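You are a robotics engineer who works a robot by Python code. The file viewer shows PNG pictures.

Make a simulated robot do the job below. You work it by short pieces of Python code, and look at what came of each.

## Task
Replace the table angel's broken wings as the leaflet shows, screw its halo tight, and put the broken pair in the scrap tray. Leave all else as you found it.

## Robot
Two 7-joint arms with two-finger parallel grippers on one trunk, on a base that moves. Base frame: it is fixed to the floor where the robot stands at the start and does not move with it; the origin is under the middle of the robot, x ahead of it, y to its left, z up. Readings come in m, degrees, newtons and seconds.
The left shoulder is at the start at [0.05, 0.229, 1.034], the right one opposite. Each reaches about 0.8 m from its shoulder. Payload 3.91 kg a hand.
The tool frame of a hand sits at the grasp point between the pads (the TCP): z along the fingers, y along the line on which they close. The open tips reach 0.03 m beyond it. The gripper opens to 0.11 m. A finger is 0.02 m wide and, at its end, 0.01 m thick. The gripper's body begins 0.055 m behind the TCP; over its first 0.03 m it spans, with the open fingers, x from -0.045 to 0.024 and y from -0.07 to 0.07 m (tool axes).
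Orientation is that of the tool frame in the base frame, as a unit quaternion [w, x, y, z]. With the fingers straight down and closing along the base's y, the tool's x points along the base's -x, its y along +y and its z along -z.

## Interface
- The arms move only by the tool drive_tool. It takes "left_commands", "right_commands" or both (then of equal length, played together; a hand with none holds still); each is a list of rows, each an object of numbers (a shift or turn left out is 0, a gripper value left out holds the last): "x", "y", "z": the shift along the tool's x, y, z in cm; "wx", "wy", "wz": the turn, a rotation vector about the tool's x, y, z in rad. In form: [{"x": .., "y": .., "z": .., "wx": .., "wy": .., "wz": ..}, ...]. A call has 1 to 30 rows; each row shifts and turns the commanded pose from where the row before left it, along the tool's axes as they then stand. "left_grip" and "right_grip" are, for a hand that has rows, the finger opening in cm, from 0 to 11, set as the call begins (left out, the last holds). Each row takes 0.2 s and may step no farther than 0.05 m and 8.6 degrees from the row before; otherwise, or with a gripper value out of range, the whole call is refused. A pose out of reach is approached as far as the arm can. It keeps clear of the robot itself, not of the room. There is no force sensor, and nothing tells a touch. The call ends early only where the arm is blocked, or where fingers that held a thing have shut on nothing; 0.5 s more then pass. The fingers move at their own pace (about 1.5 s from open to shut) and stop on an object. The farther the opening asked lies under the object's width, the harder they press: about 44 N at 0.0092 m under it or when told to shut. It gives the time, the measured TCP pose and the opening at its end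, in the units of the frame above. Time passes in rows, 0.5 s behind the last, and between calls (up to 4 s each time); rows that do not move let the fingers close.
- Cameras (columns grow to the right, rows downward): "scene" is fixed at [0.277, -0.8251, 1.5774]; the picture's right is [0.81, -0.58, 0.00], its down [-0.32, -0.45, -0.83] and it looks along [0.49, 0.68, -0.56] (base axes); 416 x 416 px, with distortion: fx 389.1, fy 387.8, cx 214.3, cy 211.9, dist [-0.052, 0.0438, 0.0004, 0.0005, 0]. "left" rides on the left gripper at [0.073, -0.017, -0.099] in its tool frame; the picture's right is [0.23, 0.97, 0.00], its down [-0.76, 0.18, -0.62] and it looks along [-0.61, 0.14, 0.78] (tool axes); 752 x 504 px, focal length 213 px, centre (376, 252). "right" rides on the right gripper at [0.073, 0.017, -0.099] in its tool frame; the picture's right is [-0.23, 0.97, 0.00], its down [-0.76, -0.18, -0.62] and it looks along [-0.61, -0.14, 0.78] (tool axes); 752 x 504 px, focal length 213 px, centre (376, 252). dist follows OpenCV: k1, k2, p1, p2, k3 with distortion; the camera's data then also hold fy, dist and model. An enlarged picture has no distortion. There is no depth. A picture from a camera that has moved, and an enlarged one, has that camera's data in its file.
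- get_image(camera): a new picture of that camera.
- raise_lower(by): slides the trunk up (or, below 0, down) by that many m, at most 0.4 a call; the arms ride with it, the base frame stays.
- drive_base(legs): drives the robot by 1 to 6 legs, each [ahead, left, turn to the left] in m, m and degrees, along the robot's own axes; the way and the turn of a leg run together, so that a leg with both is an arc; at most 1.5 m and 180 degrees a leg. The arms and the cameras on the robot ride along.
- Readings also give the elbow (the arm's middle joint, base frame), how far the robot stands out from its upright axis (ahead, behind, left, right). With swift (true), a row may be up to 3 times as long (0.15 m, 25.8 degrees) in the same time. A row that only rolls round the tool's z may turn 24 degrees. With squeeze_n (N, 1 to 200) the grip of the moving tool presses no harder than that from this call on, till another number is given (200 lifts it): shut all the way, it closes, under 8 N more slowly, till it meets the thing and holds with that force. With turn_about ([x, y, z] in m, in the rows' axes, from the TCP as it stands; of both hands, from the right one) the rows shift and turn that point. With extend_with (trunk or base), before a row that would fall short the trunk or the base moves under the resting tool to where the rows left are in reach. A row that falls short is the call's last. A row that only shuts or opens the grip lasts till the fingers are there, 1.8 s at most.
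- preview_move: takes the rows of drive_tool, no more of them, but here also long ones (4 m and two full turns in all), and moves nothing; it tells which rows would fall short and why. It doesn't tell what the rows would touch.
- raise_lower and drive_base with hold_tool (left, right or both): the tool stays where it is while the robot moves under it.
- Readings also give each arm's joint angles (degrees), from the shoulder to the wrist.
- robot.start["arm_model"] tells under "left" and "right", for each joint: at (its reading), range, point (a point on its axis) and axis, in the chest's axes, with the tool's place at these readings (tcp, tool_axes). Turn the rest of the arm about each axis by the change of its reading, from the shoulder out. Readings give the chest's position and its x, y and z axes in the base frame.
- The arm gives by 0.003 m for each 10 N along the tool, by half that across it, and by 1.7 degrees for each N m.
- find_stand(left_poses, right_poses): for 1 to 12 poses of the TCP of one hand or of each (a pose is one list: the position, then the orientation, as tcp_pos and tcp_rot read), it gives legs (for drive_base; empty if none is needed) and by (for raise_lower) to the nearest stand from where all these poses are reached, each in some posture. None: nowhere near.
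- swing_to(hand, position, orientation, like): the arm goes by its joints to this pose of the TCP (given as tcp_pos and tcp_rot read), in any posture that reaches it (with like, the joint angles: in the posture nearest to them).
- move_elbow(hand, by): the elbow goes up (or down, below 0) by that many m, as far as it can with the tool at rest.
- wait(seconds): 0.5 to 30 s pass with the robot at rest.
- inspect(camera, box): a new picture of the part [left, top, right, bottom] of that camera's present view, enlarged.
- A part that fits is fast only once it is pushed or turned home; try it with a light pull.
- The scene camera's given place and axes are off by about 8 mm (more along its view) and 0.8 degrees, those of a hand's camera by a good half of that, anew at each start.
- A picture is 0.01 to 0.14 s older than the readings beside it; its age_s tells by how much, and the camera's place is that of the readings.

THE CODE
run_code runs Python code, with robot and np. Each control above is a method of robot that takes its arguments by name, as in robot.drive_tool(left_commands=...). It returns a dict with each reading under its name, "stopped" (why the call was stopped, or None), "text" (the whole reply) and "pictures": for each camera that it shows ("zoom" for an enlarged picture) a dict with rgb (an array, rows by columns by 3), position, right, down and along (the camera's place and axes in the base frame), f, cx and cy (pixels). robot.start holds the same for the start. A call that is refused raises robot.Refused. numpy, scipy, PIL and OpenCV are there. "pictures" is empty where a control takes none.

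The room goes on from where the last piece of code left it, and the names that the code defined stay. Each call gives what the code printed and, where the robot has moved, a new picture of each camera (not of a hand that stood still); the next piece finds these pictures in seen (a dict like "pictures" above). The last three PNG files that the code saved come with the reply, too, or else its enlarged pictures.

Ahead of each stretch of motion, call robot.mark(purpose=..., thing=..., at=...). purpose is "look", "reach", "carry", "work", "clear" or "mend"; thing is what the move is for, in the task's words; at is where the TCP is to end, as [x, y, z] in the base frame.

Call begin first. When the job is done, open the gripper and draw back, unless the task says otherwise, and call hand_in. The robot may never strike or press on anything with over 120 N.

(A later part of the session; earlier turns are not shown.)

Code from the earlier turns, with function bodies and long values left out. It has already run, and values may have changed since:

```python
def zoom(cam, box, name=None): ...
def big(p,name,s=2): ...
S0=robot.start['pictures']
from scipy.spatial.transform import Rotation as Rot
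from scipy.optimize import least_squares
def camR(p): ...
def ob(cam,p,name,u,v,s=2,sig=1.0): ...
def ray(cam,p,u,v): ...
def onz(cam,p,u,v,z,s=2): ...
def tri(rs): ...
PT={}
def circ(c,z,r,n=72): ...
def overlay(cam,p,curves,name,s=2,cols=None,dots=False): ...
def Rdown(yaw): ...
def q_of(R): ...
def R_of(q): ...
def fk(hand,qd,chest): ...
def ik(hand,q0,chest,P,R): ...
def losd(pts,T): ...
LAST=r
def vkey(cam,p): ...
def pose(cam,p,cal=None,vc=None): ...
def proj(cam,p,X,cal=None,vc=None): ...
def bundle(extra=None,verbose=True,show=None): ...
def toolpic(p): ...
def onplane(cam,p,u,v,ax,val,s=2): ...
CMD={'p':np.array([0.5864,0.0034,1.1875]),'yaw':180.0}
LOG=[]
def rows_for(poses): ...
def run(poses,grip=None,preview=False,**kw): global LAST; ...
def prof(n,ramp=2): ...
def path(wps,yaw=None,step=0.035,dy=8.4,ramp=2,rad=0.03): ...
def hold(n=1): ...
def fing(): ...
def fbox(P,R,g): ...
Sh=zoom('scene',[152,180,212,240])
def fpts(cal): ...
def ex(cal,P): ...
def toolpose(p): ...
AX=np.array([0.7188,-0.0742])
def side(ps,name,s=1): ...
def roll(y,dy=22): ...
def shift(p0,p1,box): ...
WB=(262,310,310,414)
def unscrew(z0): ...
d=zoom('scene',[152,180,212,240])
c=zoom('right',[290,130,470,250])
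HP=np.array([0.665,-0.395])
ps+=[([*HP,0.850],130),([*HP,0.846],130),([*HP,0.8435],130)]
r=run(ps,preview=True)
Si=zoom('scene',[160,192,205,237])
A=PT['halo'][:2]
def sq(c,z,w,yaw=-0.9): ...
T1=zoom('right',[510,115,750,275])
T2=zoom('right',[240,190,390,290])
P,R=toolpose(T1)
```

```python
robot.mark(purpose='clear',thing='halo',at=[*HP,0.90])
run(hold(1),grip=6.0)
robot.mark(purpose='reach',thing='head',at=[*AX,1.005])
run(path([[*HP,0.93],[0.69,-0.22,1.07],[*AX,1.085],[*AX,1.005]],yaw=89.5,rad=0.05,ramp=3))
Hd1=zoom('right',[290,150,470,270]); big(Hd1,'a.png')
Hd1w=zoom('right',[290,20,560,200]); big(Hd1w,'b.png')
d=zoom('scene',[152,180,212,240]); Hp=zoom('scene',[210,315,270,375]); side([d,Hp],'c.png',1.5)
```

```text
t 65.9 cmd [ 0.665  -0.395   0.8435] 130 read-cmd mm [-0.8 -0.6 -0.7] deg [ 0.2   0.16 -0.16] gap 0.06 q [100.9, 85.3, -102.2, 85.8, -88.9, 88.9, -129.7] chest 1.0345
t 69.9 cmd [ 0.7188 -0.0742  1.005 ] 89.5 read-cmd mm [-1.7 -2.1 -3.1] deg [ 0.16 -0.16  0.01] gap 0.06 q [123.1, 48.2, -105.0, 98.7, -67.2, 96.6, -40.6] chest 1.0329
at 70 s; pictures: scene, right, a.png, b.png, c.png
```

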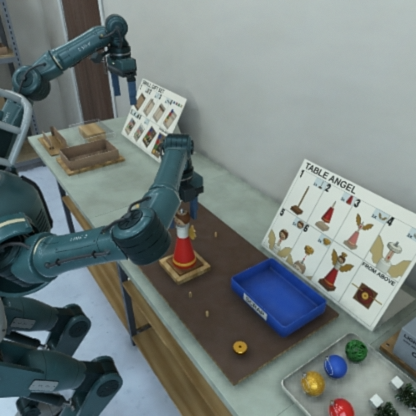

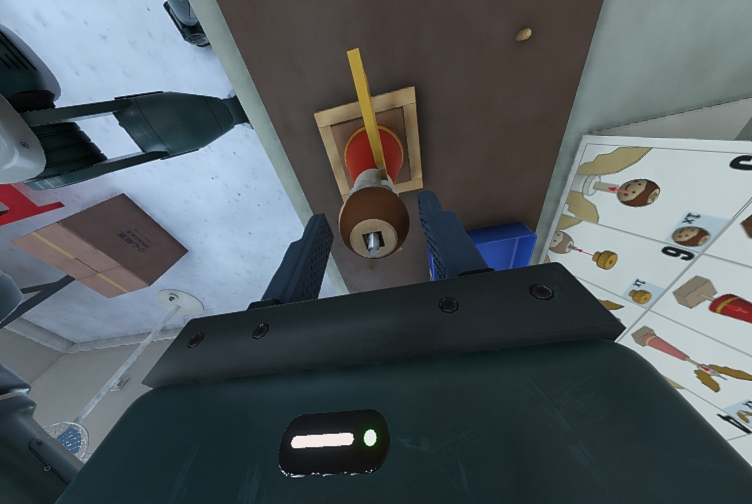

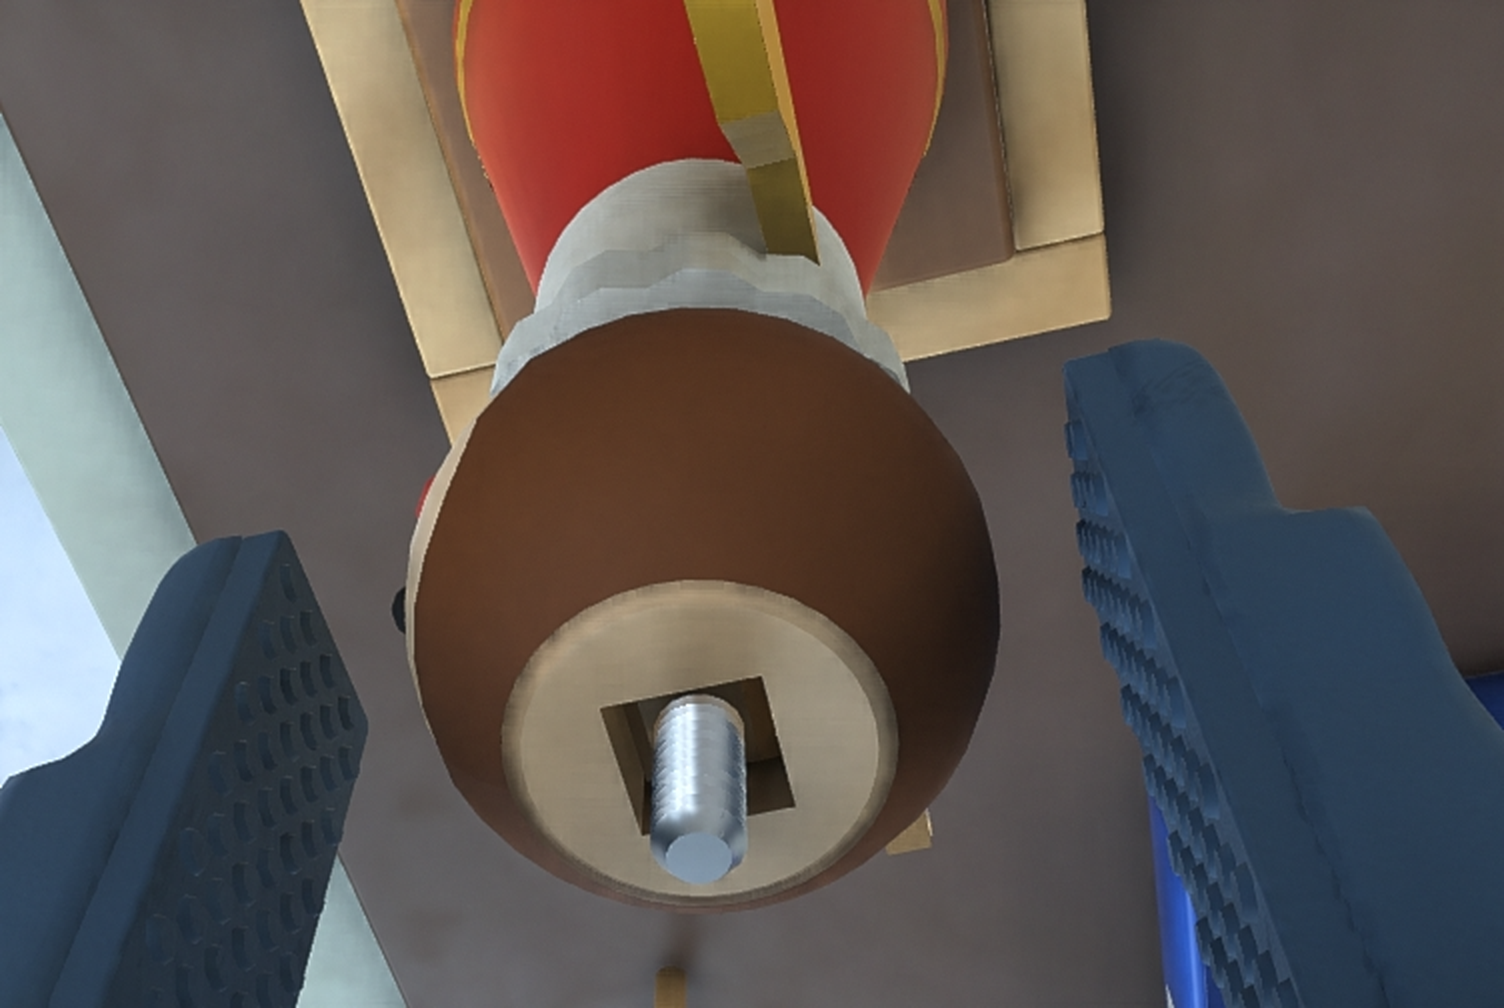

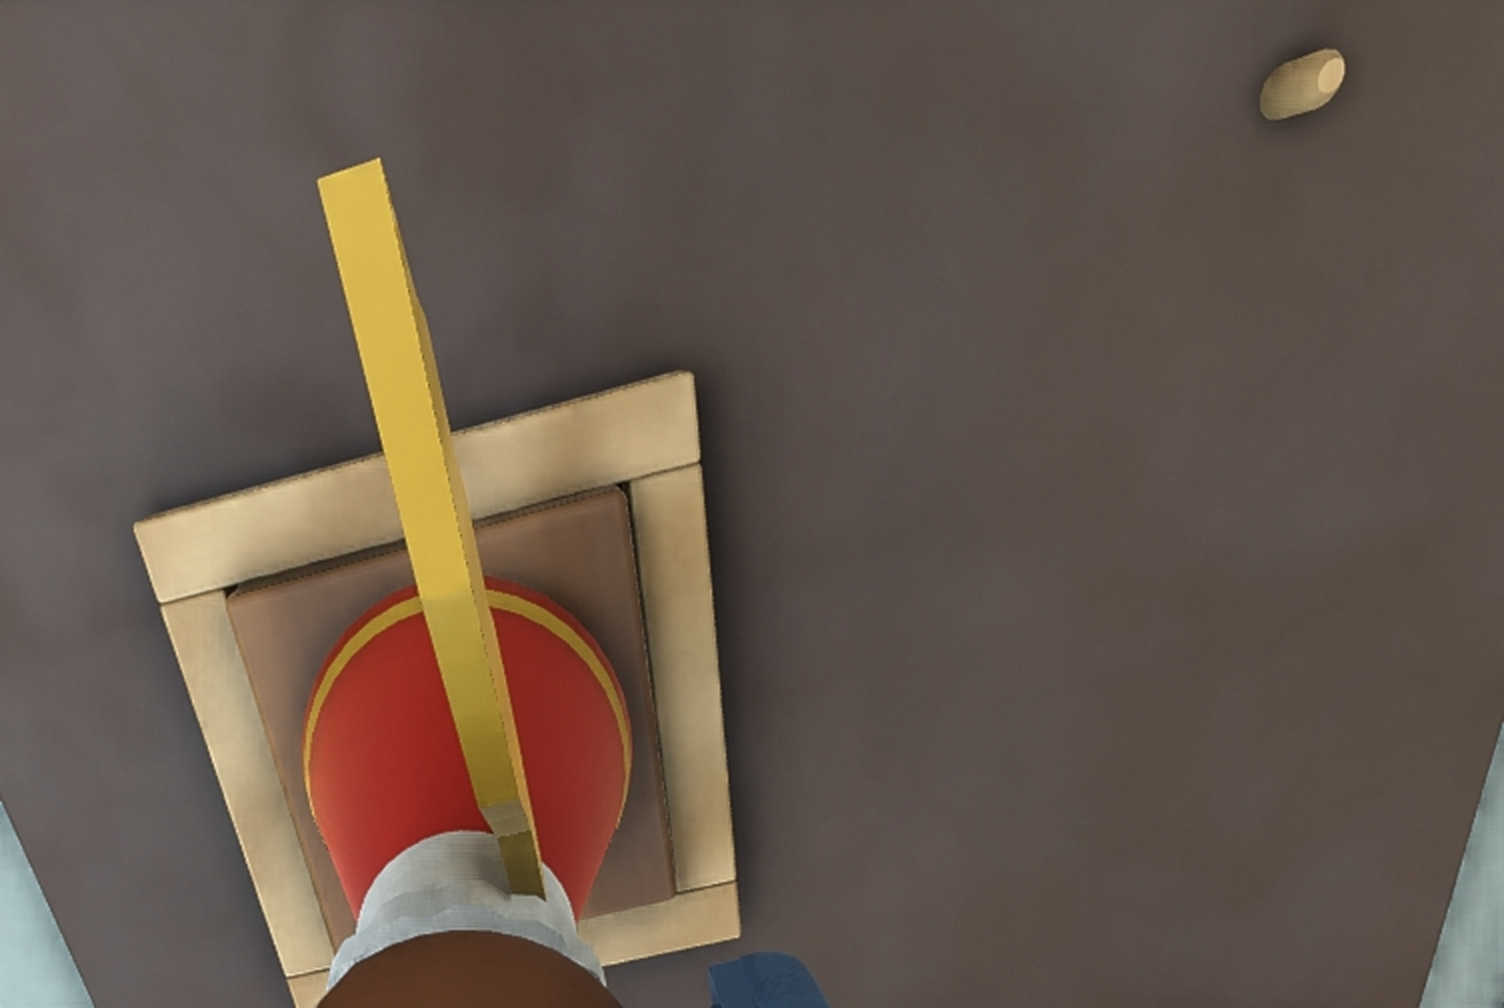

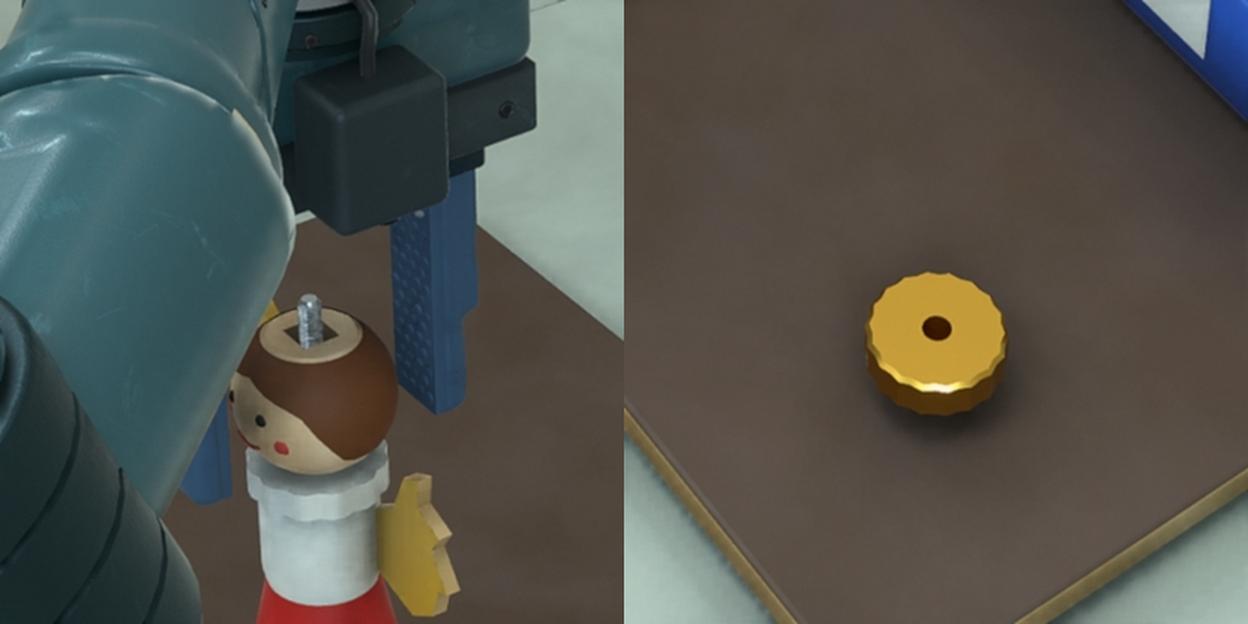

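```python
for n,u,v in [('fr_fr',1110,319),('stud',698,858),('h_nl',599,709),('h_fr',795,807)]: ob('right',Hd1,n,u,v,sig=2 if n[:2]=='fr' else 1)
for n,u,v in [('fr_nl',134,527),('fr_fl',693,374),('peg3',1331,75)]: ob('right',Hd1w,n,u,v,sig=2 if n[:2]=='fr' else 1)
for n,u,v in [('stud',603,463),('h_nl',531,548),('h_fr',685,562)]: ob('scene',Si,n,u,v,s=3)
bundle(ex,show=['halo','stud','h_nl','h_fr','peg2'])
def rep(p,pts=()):
    P,R=toolpose(p); print('tool',P,'minus cmd mm',((P-CMD['p'])*1e3).round(2),'deg',np.degrees(Rot.from_matrix(R@Rdown(CMD['yaw']).T).as_rotvec()).round(2))
    for n in pts: print(n,'in tool',((PT[n]-P)@R*1e3).round(2))
    return P,R
rep(Hd1,['stud','h_nl','h_fr'])
def fkread(r):
    p,R,_,_=fk('right',r['right_joint angles'],np.zeros(3)); C=np.array(r['chest axes']).T
    return C@p+r['chest position']
for c,y,r in LOG: print(y,((fkread(r)-c)*1e3).round(1),((np.array(r['right_tcp_pos'])-c)*1e3).round(1),r['chest position'])
```

```text
scene [ 2.9 -2.5 10.2] [ 0.38  0.19 -0.04] +- [1.6 2.4 2.1] [0.07 0.09 0.07]
left [-3.9 -0.3  7.7] [-0.31  0.39  0.41] +- [0.9 1.7 2.1] [0.08 0.1  0.09]
right [1.2 4.5 1.8] [-0.16  0.33 -0.04] +- [0.3 1.6 2. ] [0.05 0.06 0.08]
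h_fr [ 0.7243 -0.0795  1.0083] [0.4 0.5 2.6] maxres [0. 0.]
h_nl [ 0.7136 -0.0688  1.0083] [0.4 0.4 2.6] maxres [0.1 0.1]
halo [ 0.7192 -0.0741  1.0263] [0.4 0.4 2.6] maxres [0.2 0.1 0.2 0.2 0.1]
peg2 [ 0.6663 -0.263   0.8307] [0.5 0.4 2.7] maxres [0.1 0.4 0.1 0.3 0.1 0.3]
stud [ 0.7189 -0.0741  1.0188] [0.4 0.5 2.6] maxres [0.1 0.2]
tool [ 0.718  -0.0759  1.0032] minus cmd mm [-0.81 -1.75 -1.8 ] deg [ 0.15 -0.27  0.11]
stud in tool [  1.89   1.   -15.54]
h_nl in tool [ 7.15 -4.37 -5.08]
h_fr in tool [-3.46  6.37 -5.09]
20.0 [ 0.6 -0.3  0.2] [ 0.7 -0.7  0.2] [0.2707, 0.1587, 1.0329]
-120.0 [1.1 0.2 2. ] [ 0.9 -0.2  1. ] [0.2707, 0.1588, 1.0334]
-120 [-0.  -0.2  0.6] [ 0.1 -0.8  0.5] [0.2707, 0.1588, 1.0334]
90.0 [ 0.8 -0.4  1.3] [ 1.4  1.  -0.8] [0.2701, 0.1588, 1.0353]
205 [ 1.1 -1.6 -2.8] [ 0.6 -0.3 -2.5] [0.2715, 0.1576, 1.0329]
205 [ 1.6 -1.6 -1.1] [ 0.  -0.4 -0.1] [0.2712, 0.1577, 1.0331]
-120.0 [ 0.8 -1.2 -1.6] [-0.3 -0.9 -1.3] [0.2712, 0.1579, 1.0334]
-120.0 [ 0.8 -0.9 -1.6] [ 0.  -1.1 -1.3] [0.2712, 0.1578, 1.0333]
205 [ 1.9 -1.2 -2.1] [ 0.7 -0.4 -1.5] [0.2714, 0.1577, 1.0329]
205 [ 1.5 -0.6 -0.3] [ 0.1  0.4 -0.2] [0.2712, 0.1577, 1.033]
205 [ 1.5 -1.1 -1.5] [ 0.1  0.6 -1.2] [0.2712, 0.1578, 1.0329]
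-120.0 [ 1.1 -1.  -1.4] [ 0.2 -0.3 -0.9] [0.2713, 0.1578, 1.0333]
-120.0 [ 1.2 -0.6 -0.6] [ 0.4 -0.4 -0.8] [0.2713, 0.1578, 1.0333]
205 [ 0.7 -0.9 -1.9] [-1.2  1.1 -1.8] [0.2715, 0.1576, 1.0333]
205 [ 0.4 -1.6 -2.4] [-0.3 -0.7 -2.3] [0.2714, 0.1576, 1.0334]
205 [ 1.2 -0.8 -1. ] [-0.4 -0.5  0.4] [0.2712, 0.1578, 1.0334]
205 [ 1.3 -1.2 -1.9] [ 1.3  0.2 -2.2] [0.2712, 0.1578, 1.0334]
-120.0 [ 0.8  0.6 -1.4] [ 0.2 -0.7 -1.2] [0.2714, 0.1593, 1.0329]
-120.0 [ 0.8  0.2 -1.9] [ 0.1 -0.7 -1.3] [0.2714, 0.1593, 1.0329]
205 [ 1.5 -0.6 -2.6] [ 0.6 -1.4 -0.4] [0.2716, 0.1592, 1.0327]
205 [ 1.  -1.  -0.9] [ 0.8 -0.8  0.3] [0.2715, 0.1592, 1.0328]
205 [ 1.2 -1.9 -1.5] [ 0.9 -1.   0.5] [0.2715, 0.1592, 1.0328]
-120.0 [ 1.  -0.1 -1.9] [0.8 0.4 0.2] [0.2715, 0.1592, 1.0327]
-120.0 [ 1.4  0.2 -1.1] [1.  0.4 0.3] [0.2715, 0.1593, 1.0327]
205 [ 0.8 -0.9 -0.4] [-1.3  0.  -1.5] [0.272, 0.1586, 1.0348]
205.0 [ 1.2 -0.9  0.2] [ 0.6 -0.5 -1.6] [0.2719, 0.1585, 1.0348]
130 [-0.  -0.2  0.4] [-0.6 -0.6  0.7] [0.2706, 0.1593, 1.0345]
130 [ 0.   0.3 -0.9] [-0.8 -0.6 -0.7] [0.2706, 0.1592, 1.0345]
89.5 [-0.8 -1.5 -2.2] [-1.7 -2.1 -3.1] [0.2704, 0.1591, 1.0329]
at 70 s; pictures: none, as the robot has not moved
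```

```python
run([([AX[0]+0.0009,AX[1]+0.0017,1.006],89.5)]*5,grip=0,squeeze_n=15)
Hd2=zoom('right',[290,150,470,270]); big(Hd2,'a.png')
Hd2w=zoom('right',[290,20,560,200])
d=zoom('scene',[152,180,212,240]); print(shift(Sh,d,WB))
```

```text
t 71.4 cmd [ 0.7197 -0.0725  1.006 ] 89.5 read-cmd mm [-0.2  0.  -0.1] deg [0.   0.   0.18] gap 0.0418 q [123.0, 47.4, -104.9, 97.9, -67.0, 96.9, -40.5] chest 1.0329
(array([ 1.15, -0.57], dtype=float32), 0.996)
at 71 s; pictures: scene, right, a.png
```

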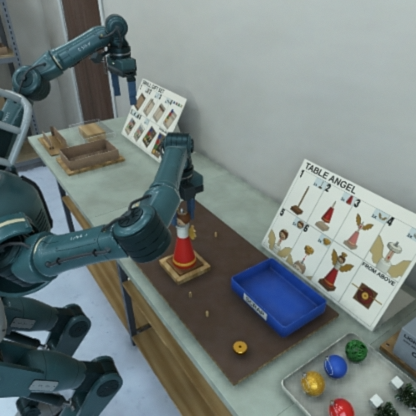

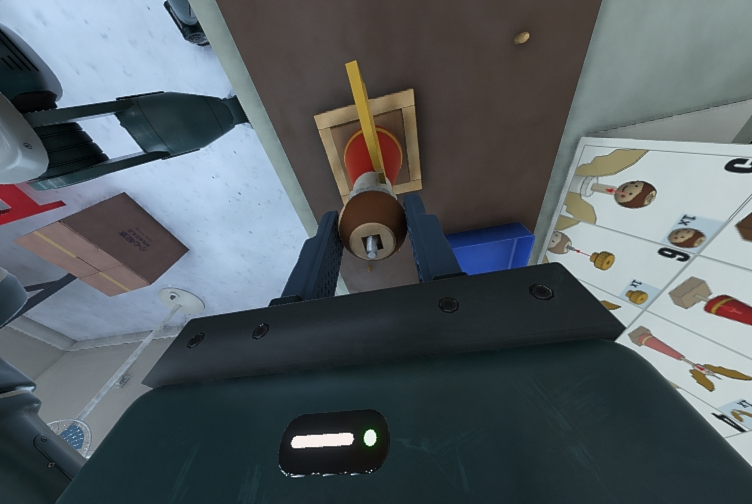

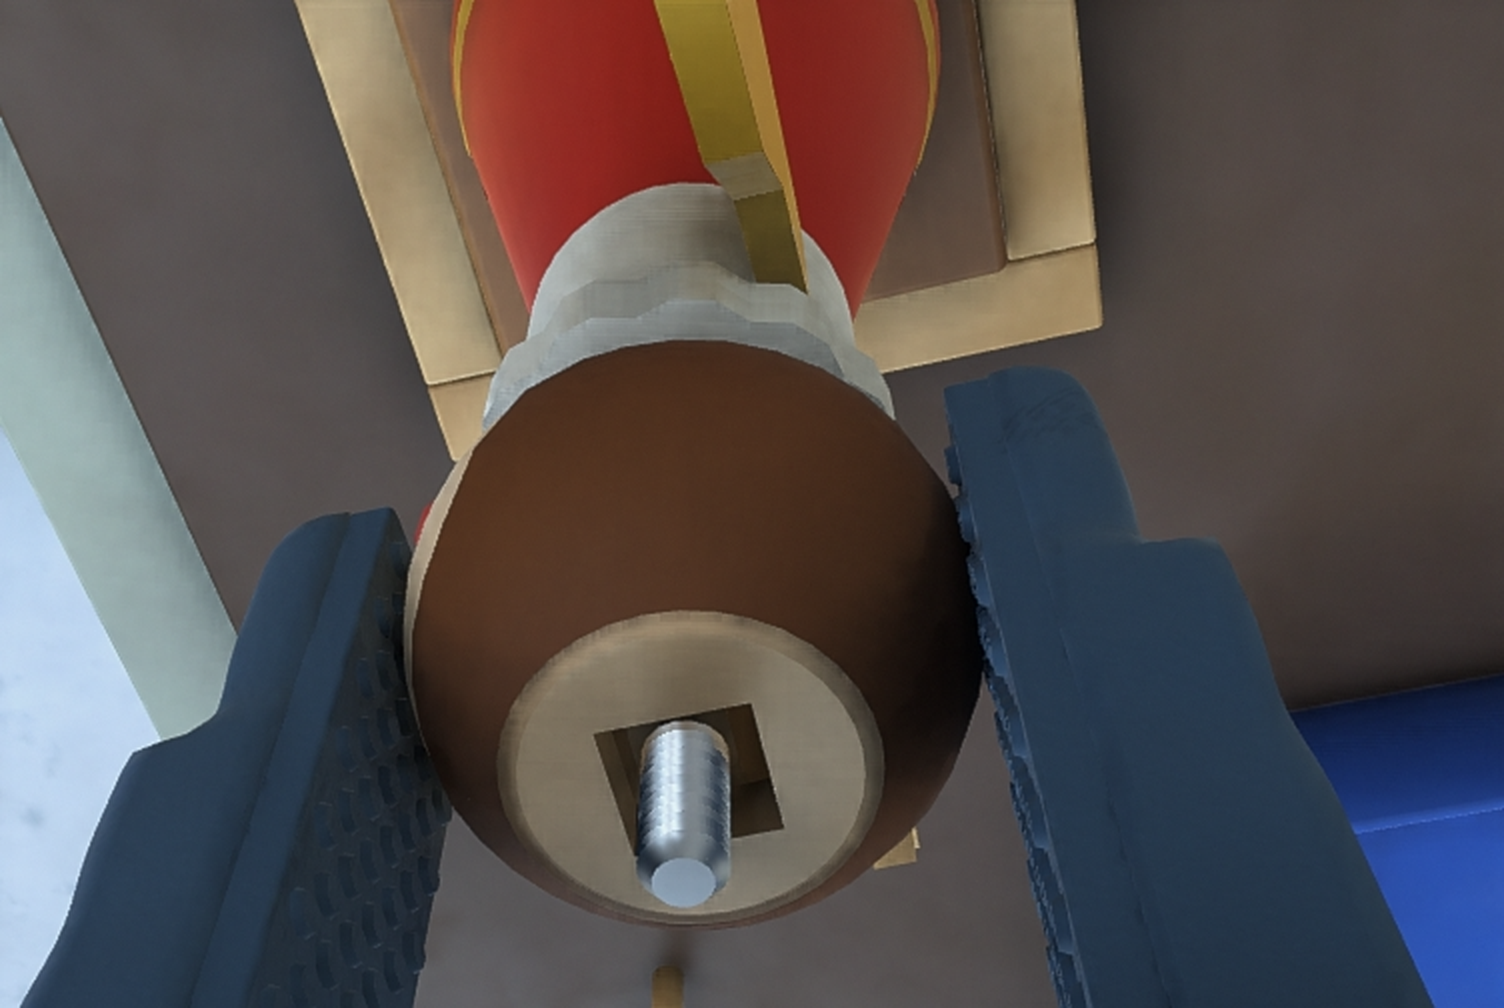

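```python
P2=PT['peg2'][:2].copy()
robot.mark(purpose='carry',thing='head',at=[*P2,0.851])
x,y=CMD['p'][:2]
run([([x,y-0.0005,1.010],89.5),([x,y-0.001,1.017],89.5)])
d=zoom('scene',[152,180,212,240]); s,_=shift(Sh,d,WB); print(s)
if s[1]>-2:
    run(path([[x,y-0.001,1.064]],step=0.012,ramp=1))
    d=zoom('scene',[152,180,212,240]); print(shift(Sh,d,WB))
Hd3=zoom('right',[290,150,470,270]); big(Hd3,'a.png'); Hd3w=zoom('right',[290,20,560,200]); big(Hd3w,'b.png'); big(d,'c.png')
```

```text
t 72.1 cmd [ 0.7197 -0.0735  1.017 ] 89.5 read-cmd mm [ 0.  -1.  -1.8] deg [0.   0.   0.01] gap 0.0413 q [124.8, 46.8, -105.8, 96.9, -65.7, 97.5, -41.2] chest 1.0333
[ 1.02 -0.5 ]
t 73.6 cmd [ 0.7197 -0.0735  1.064 ] 89.5 read-cmd mm [-2.  -0.2 -1.3] deg [ 0.08 -0.08  0.18] gap 0.0413 q [127.9, 44.6, -103.0, 91.6, -63.0, 103.4, -42.5] chest 1.0333
(array([ 0.91, -0.6 ], dtype=float32), 0.992)
at 74 s; pictures: scene, right, a.png, b.png, c.png
```

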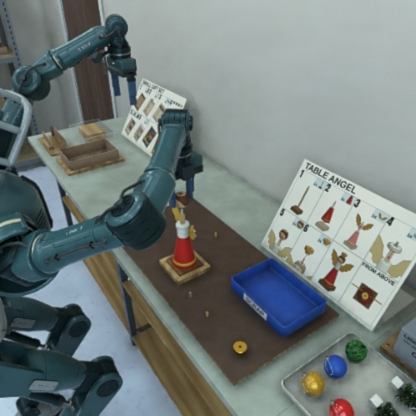

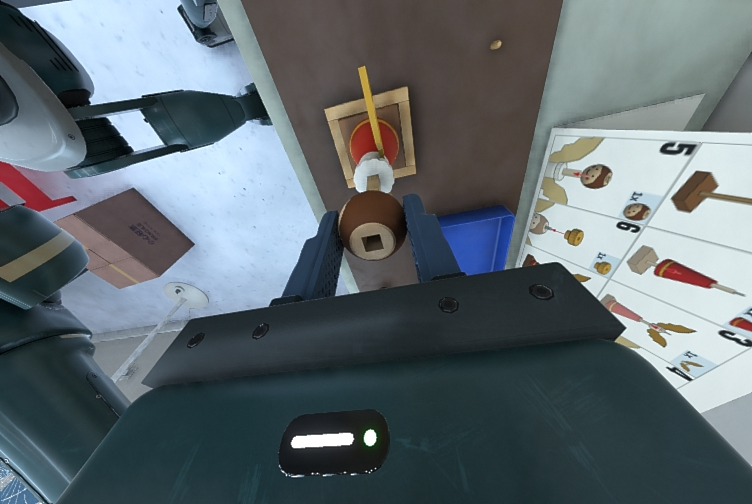

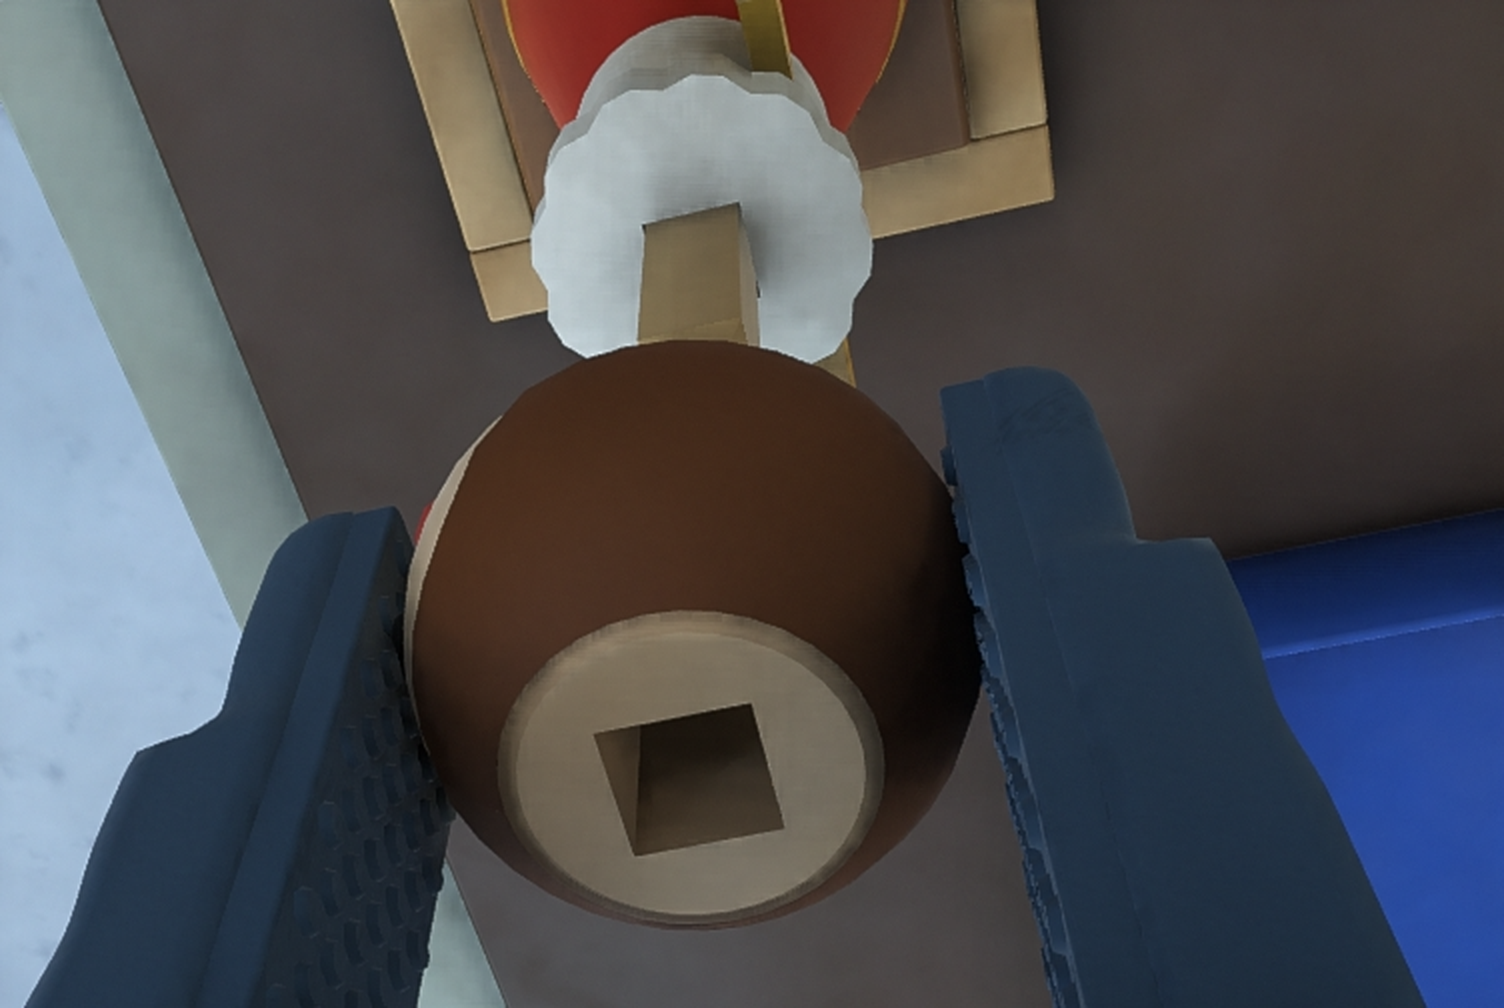

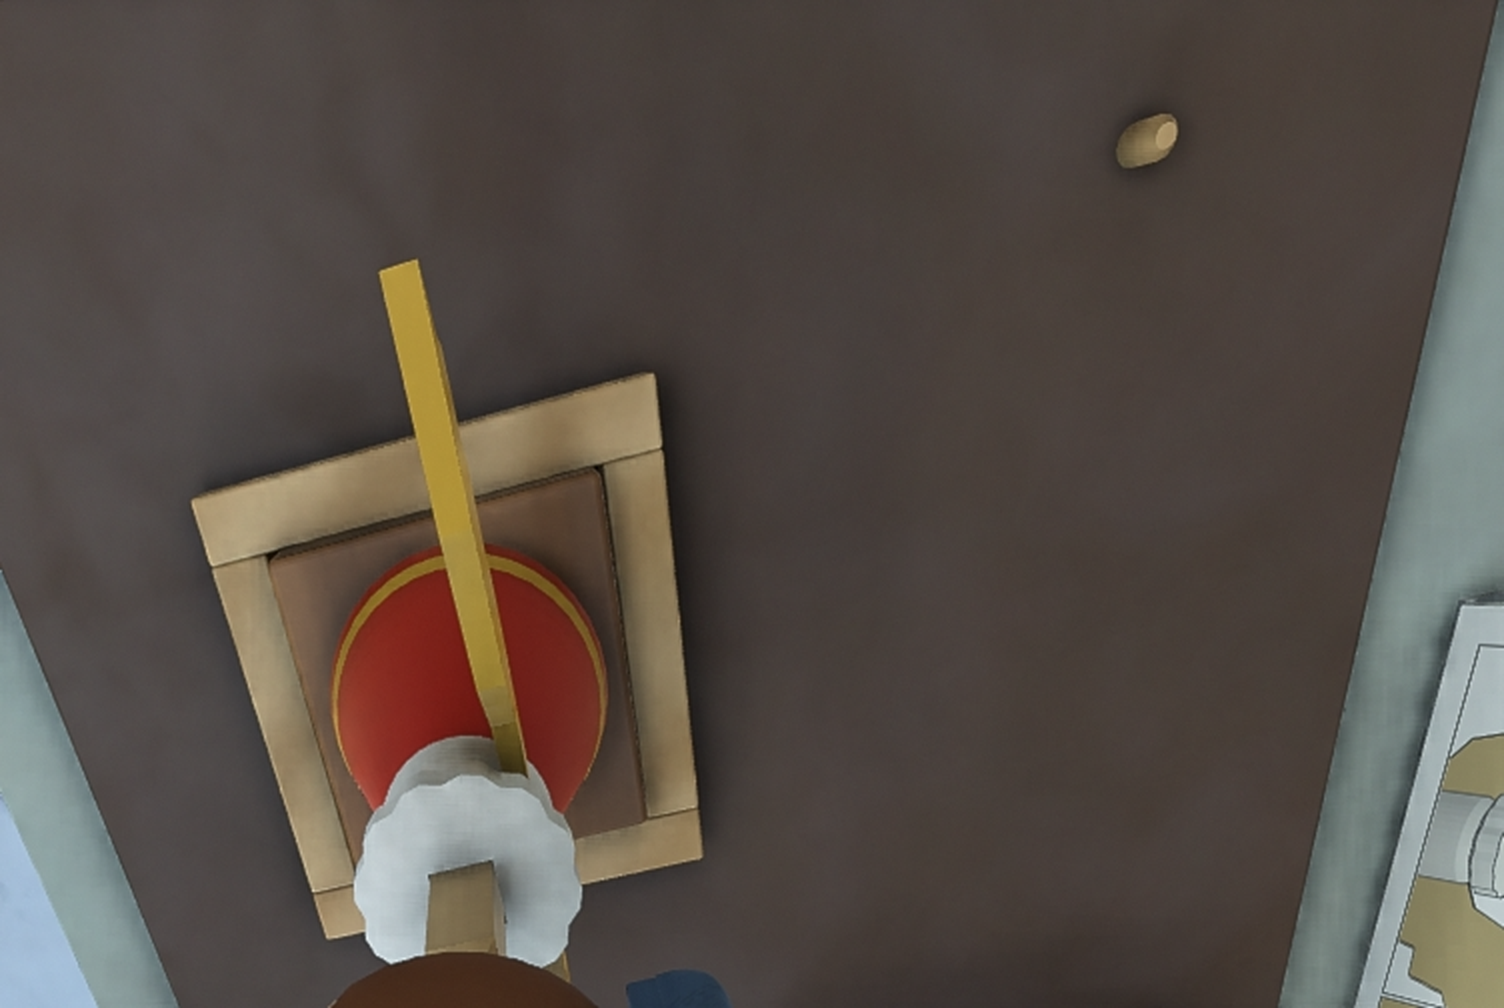

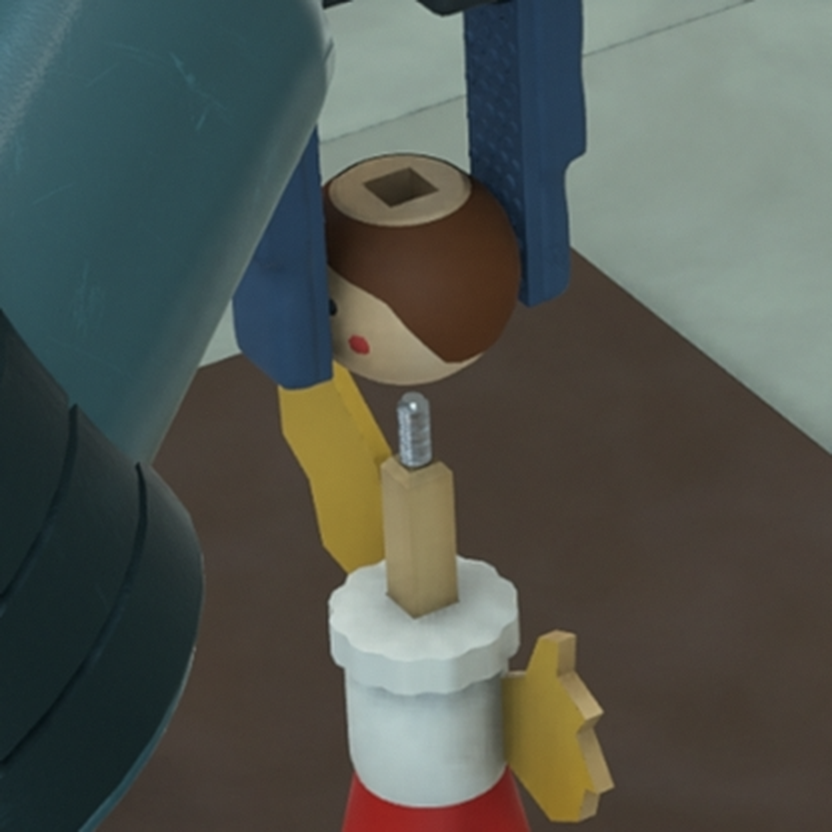

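```python
def hole_in_tool(p,uv,w=0.0106,s=2,z=None):
    tp=toolpic(p); uv=np.array(uv,float)/s
    def model(x):
        a=x[3]; M=np.array([[np.cos(a),-np.sin(a)],[np.sin(a),np.cos(a)]])
        ww=w if z is None else x[2]
        return np.c_[np.array([[1,-1],[1,1],[-1,1],[-1,-1]])*ww/2@M.T+x[:2],np.full(4,x[2] if z is None else z)]
    ok=~np.isnan(uv[:,0])
    r=least_squares(lambda x:(proj('right',tp,model(x))-uv)[ok].ravel(),[0,0,0.01,0],x_scale=1e-3)
    print('hole in tool mm',(r.x[:3]*1e3).round(2),'roll',round(np.degrees(r.x[3]),2),'res',np.abs(r.fun).max().round(2)); return r.x
hole_in_tool(Hd1,[(599,709),(762,676.5),(795,807),(643,835)])
hh=hole_in_tool(Hd3,[(594,733),(752,703),(784,828),(636,856)])
for n,u,v in [('fr_fr',1054,199),('fr_nr',491,322)]: ob('right',Hd3,n,u,v,sig=2)
for n,u,v in [('fr_nl',191,502),('fr_fl',654,374),('peg3',1166,135)]: ob('right',Hd3w,n,u,v,sig=2 if n[:2]=='fr' else 1)
ob('right',Hd3,'h2_nl',594,733);ob('right',Hd3,'h2_fr',784,828);ob('scene',d,'h2_nl',363,184);ob('scene',d,'h2_fr',440,190); Sj=d
bundle(ex,verbose=False); rep(Hd3,['h2_nl','h2_fr']); print((PT['h2_nl']+PT['h2_fr'])/2)
run(path([[0.7197,-0.0735,1.075],[0.68,-0.22,1.05],[*P2,0.96],[*P2,0.876]],rad=0.06,ramp=3))
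K1=zoom('right',[230,0,560,220]); big(K1,'a.png')
Kp=zoom('scene',[178,268,238,328]); big(Kp,'b.png')
```

```text
hole in tool mm [ 2.25  1.14 -5.66] roll -0.35 res 0.43
hole in tool mm [-0.64 -0.12 -3.98] roll -0.12 res 0.35
tool [ 0.7188 -0.0741  1.0625] minus cmd mm [-0.88 -0.59 -1.55] deg [-0.12 -0.03  0.12]
h2_nl in tool [ 4.4  -5.57 -3.47]
h2_fr in tool [-6.08  5.07 -3.67]
[ 0.7186 -0.0749  1.066 ]
t 76.6 cmd [ 0.6663 -0.263   0.876 ] 89.5 read-cmd mm [-1.   0.3  0. ] deg [0.   0.   0.18] gap 0.0413 q [118.6, 80.5, -115.8, 107.0, -85.1, 91.1, -64.1] chest 1.0345
at 77 s; pictures: scene, right, a.png, b.png
```

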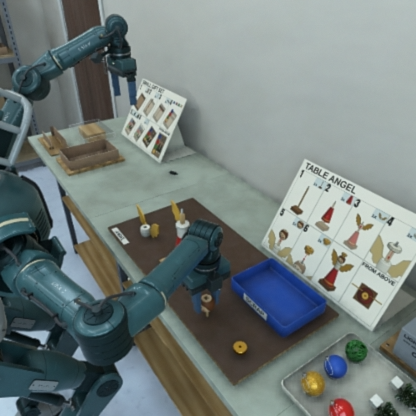

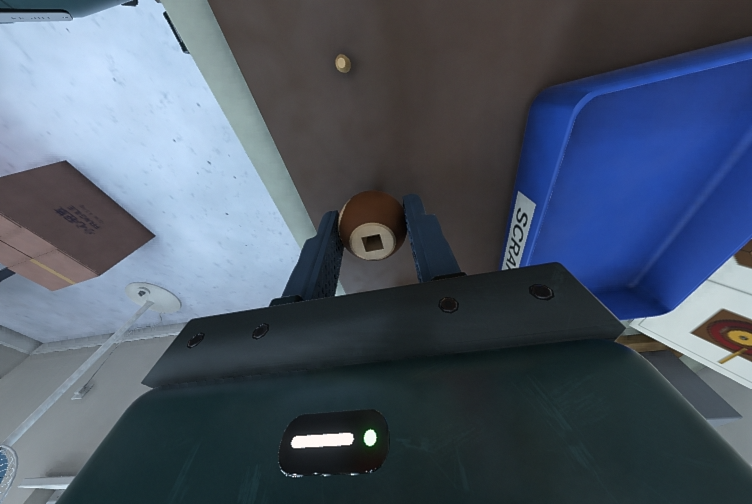

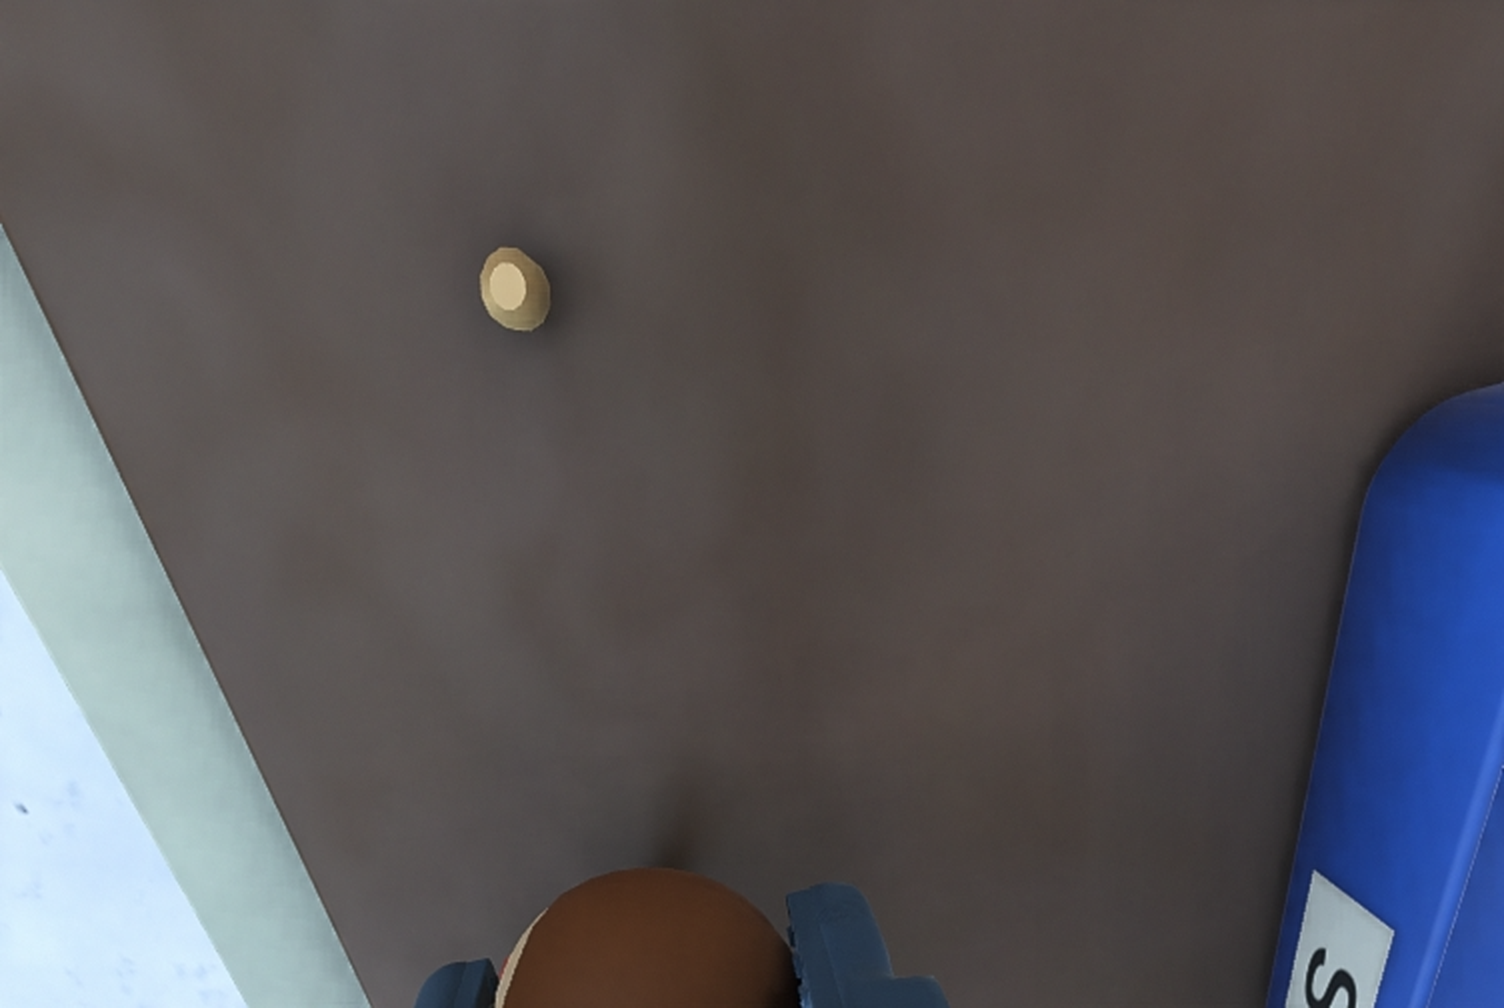

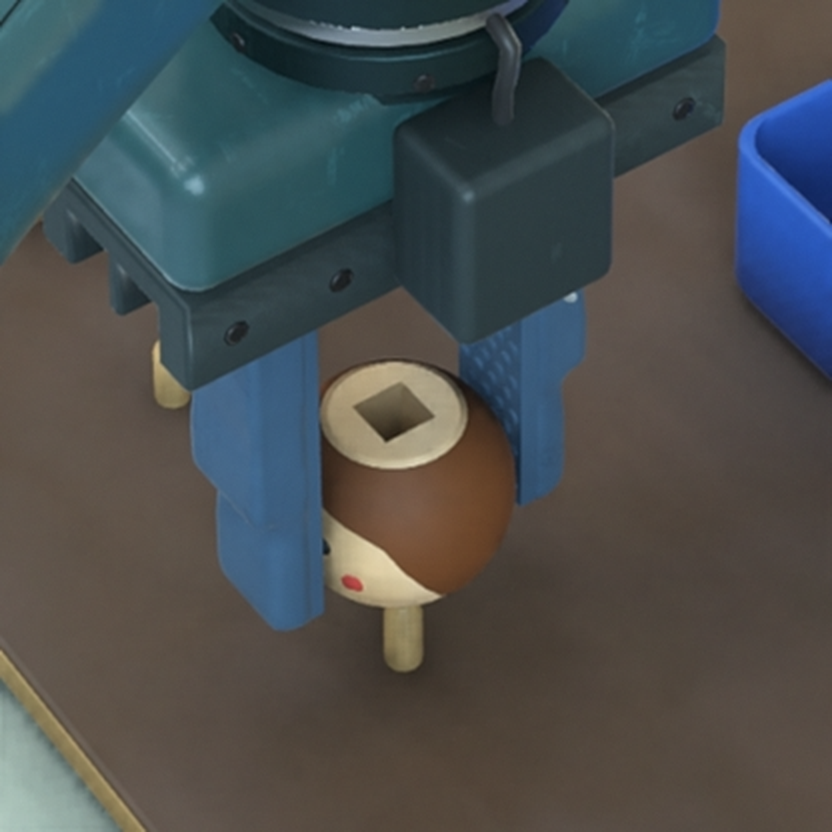

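```python
for n,u,v in [('peg1',507.5,286),('sc4',1313,869),('sc1',1395,930)]: ob('right',K1,n,u,v)
K2=zoom('right',[290,150,470,270]); print(shift(Hd3,K2,(280,335,410,440)))
ob('right',K2,'h3_nl',594,733);ob('right',K2,'h3_fr',784,828);ob('scene',Kp,'h3_nl',353,408);ob('scene',Kp,'h3_fr',435,414.5)
bundle(ex,show=['peg2']); rep(K1,['h3_nl','h3_fr','peg2']); print((PT['h3_nl']+PT['h3_fr'])/2)
```

```text
(array([-0.05,  0.21], dtype=float32), 0.993)
scene [ 2.6 -2.9 10.4] [ 0.36  0.21 -0.04] +- [1.5 2.4 2. ] [0.07 0.09 0.06]
left [-4.1 -0.3  7.7] [-0.32  0.37  0.41] +- [0.9 1.7 2.1] [0.08 0.09 0.09]
right [1.2 4.5 1.9] [-0.16  0.32 -0.03] +- [0.3 1.6 2. ] [0.04 0.06 0.07]
peg2 [ 0.6662 -0.2631  0.8311] [0.4 0.4 2.6] maxres [0.1 0.5 0.2 0.3 0.1 0.4]
tool [ 0.6648 -0.2624  0.8771] minus cmd mm [-1.45  0.63  1.11] deg [-0.13  0.01  0.06]
h3_nl in tool [ 4.17 -5.68 -3.23]
h3_fr in tool [-6.04  5.06 -3.84]
peg2 in tool [-0.57  1.43 45.99]
[ 0.6645 -0.2633  0.8806]
at 77 s; pictures: 139_zoom.png
```

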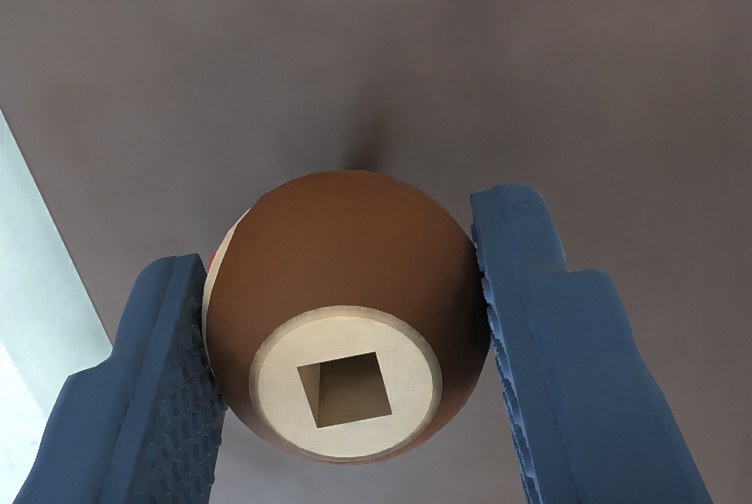

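```python
HDP=np.array([P2[0]+0.0015,P2[1]+0.0002,0.849])
run([([*HDP[:2],0.870],89.5),([*HDP[:2],0.862],89.5),([*HDP[:2],0.855],89.5),([*HDP[:2],0.851],89.5),(HDP,89.5)])
K3=zoom('right',[290,150,470,270]); s,_=shift(Hd3,K3,(280,335,410,440)); Kp2=zoom('scene',[178,268,238,328]); K3w=zoom('right',[230,0,560,220])
s2,_=shift(Kp,Kp2,(168,185,228,232)); print(s,s2,'expected',proj('scene',Kp,[*P2,0.854])-proj('scene',Kp,[0.6645,-0.2633,0.8806]))
if np.abs(s).max()<3 and LAST['right_tcp_pos'][2]<0.853:
    robot.mark(purpose='clear',thing='head',at=[*HDP[:2],0.93])
    run(hold(1),grip=5.6)
    K4=zoom('right',[290,150,470,270]); print('after release',shift(Hd3,K4,(280,335,410,440)))
    AX2=np.array([0.7195,-0.0735])
    robot.mark(purpose='reach',thing='collar',at=[*AX2,0.991])
    run(path([[*HDP[:2],0.96],[0.68,-0.2,1.07],[*AX2,1.08],[*AX2,0.991]],rad=0.05,ramp=3))
    C1=zoom('right',[290,150,470,270]); big(C1,'a.png'); C1w=zoom('right',[290,20,560,200]); big(C1w,'b.png')
    Cs=zoom('scene',[152,180,212,240]); side([Cs,zoom('scene',[178,268,238,328])],'c.png',1.5)
```

```text
t 77.9 cmd [ 0.6678 -0.2628  0.849 ] 89.5 read-cmd mm [-0.3  0.  -0.8] deg [0.   0.   0.18] gap 0.0413 q [114.8, 80.1, -117.0, 106.6, -86.9, 86.5, -64.1] chest 1.0345
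[0.04 0.2 ] [ 7.83 52.31] expected [ 4.2558 50.1632]
t 78.5 cmd [ 0.6678 -0.2628  0.849 ] 89.5 read-cmd mm [-0.3  0.  -0.8] deg [0.   0.   0.18] gap 0.0564 q [114.8, 80.1, -117.0, 106.6, -86.9, 86.5, -64.1] chest 1.0344
after release (array([-0.78,  0.65], dtype=float32), 0.991)
t 82.2 cmd [ 0.7195 -0.0735  0.991 ] 89.5 read-cmd mm [ 1.1 -0.1 -0.5] deg [0.   0.   0.01] gap 0.0564 q [122.1, 47.9, -106.0, 99.3, -67.9, 95.0, -40.1] chest 1.0328
at 82 s; pictures: scene, right, a.png, b.png, c.png
```

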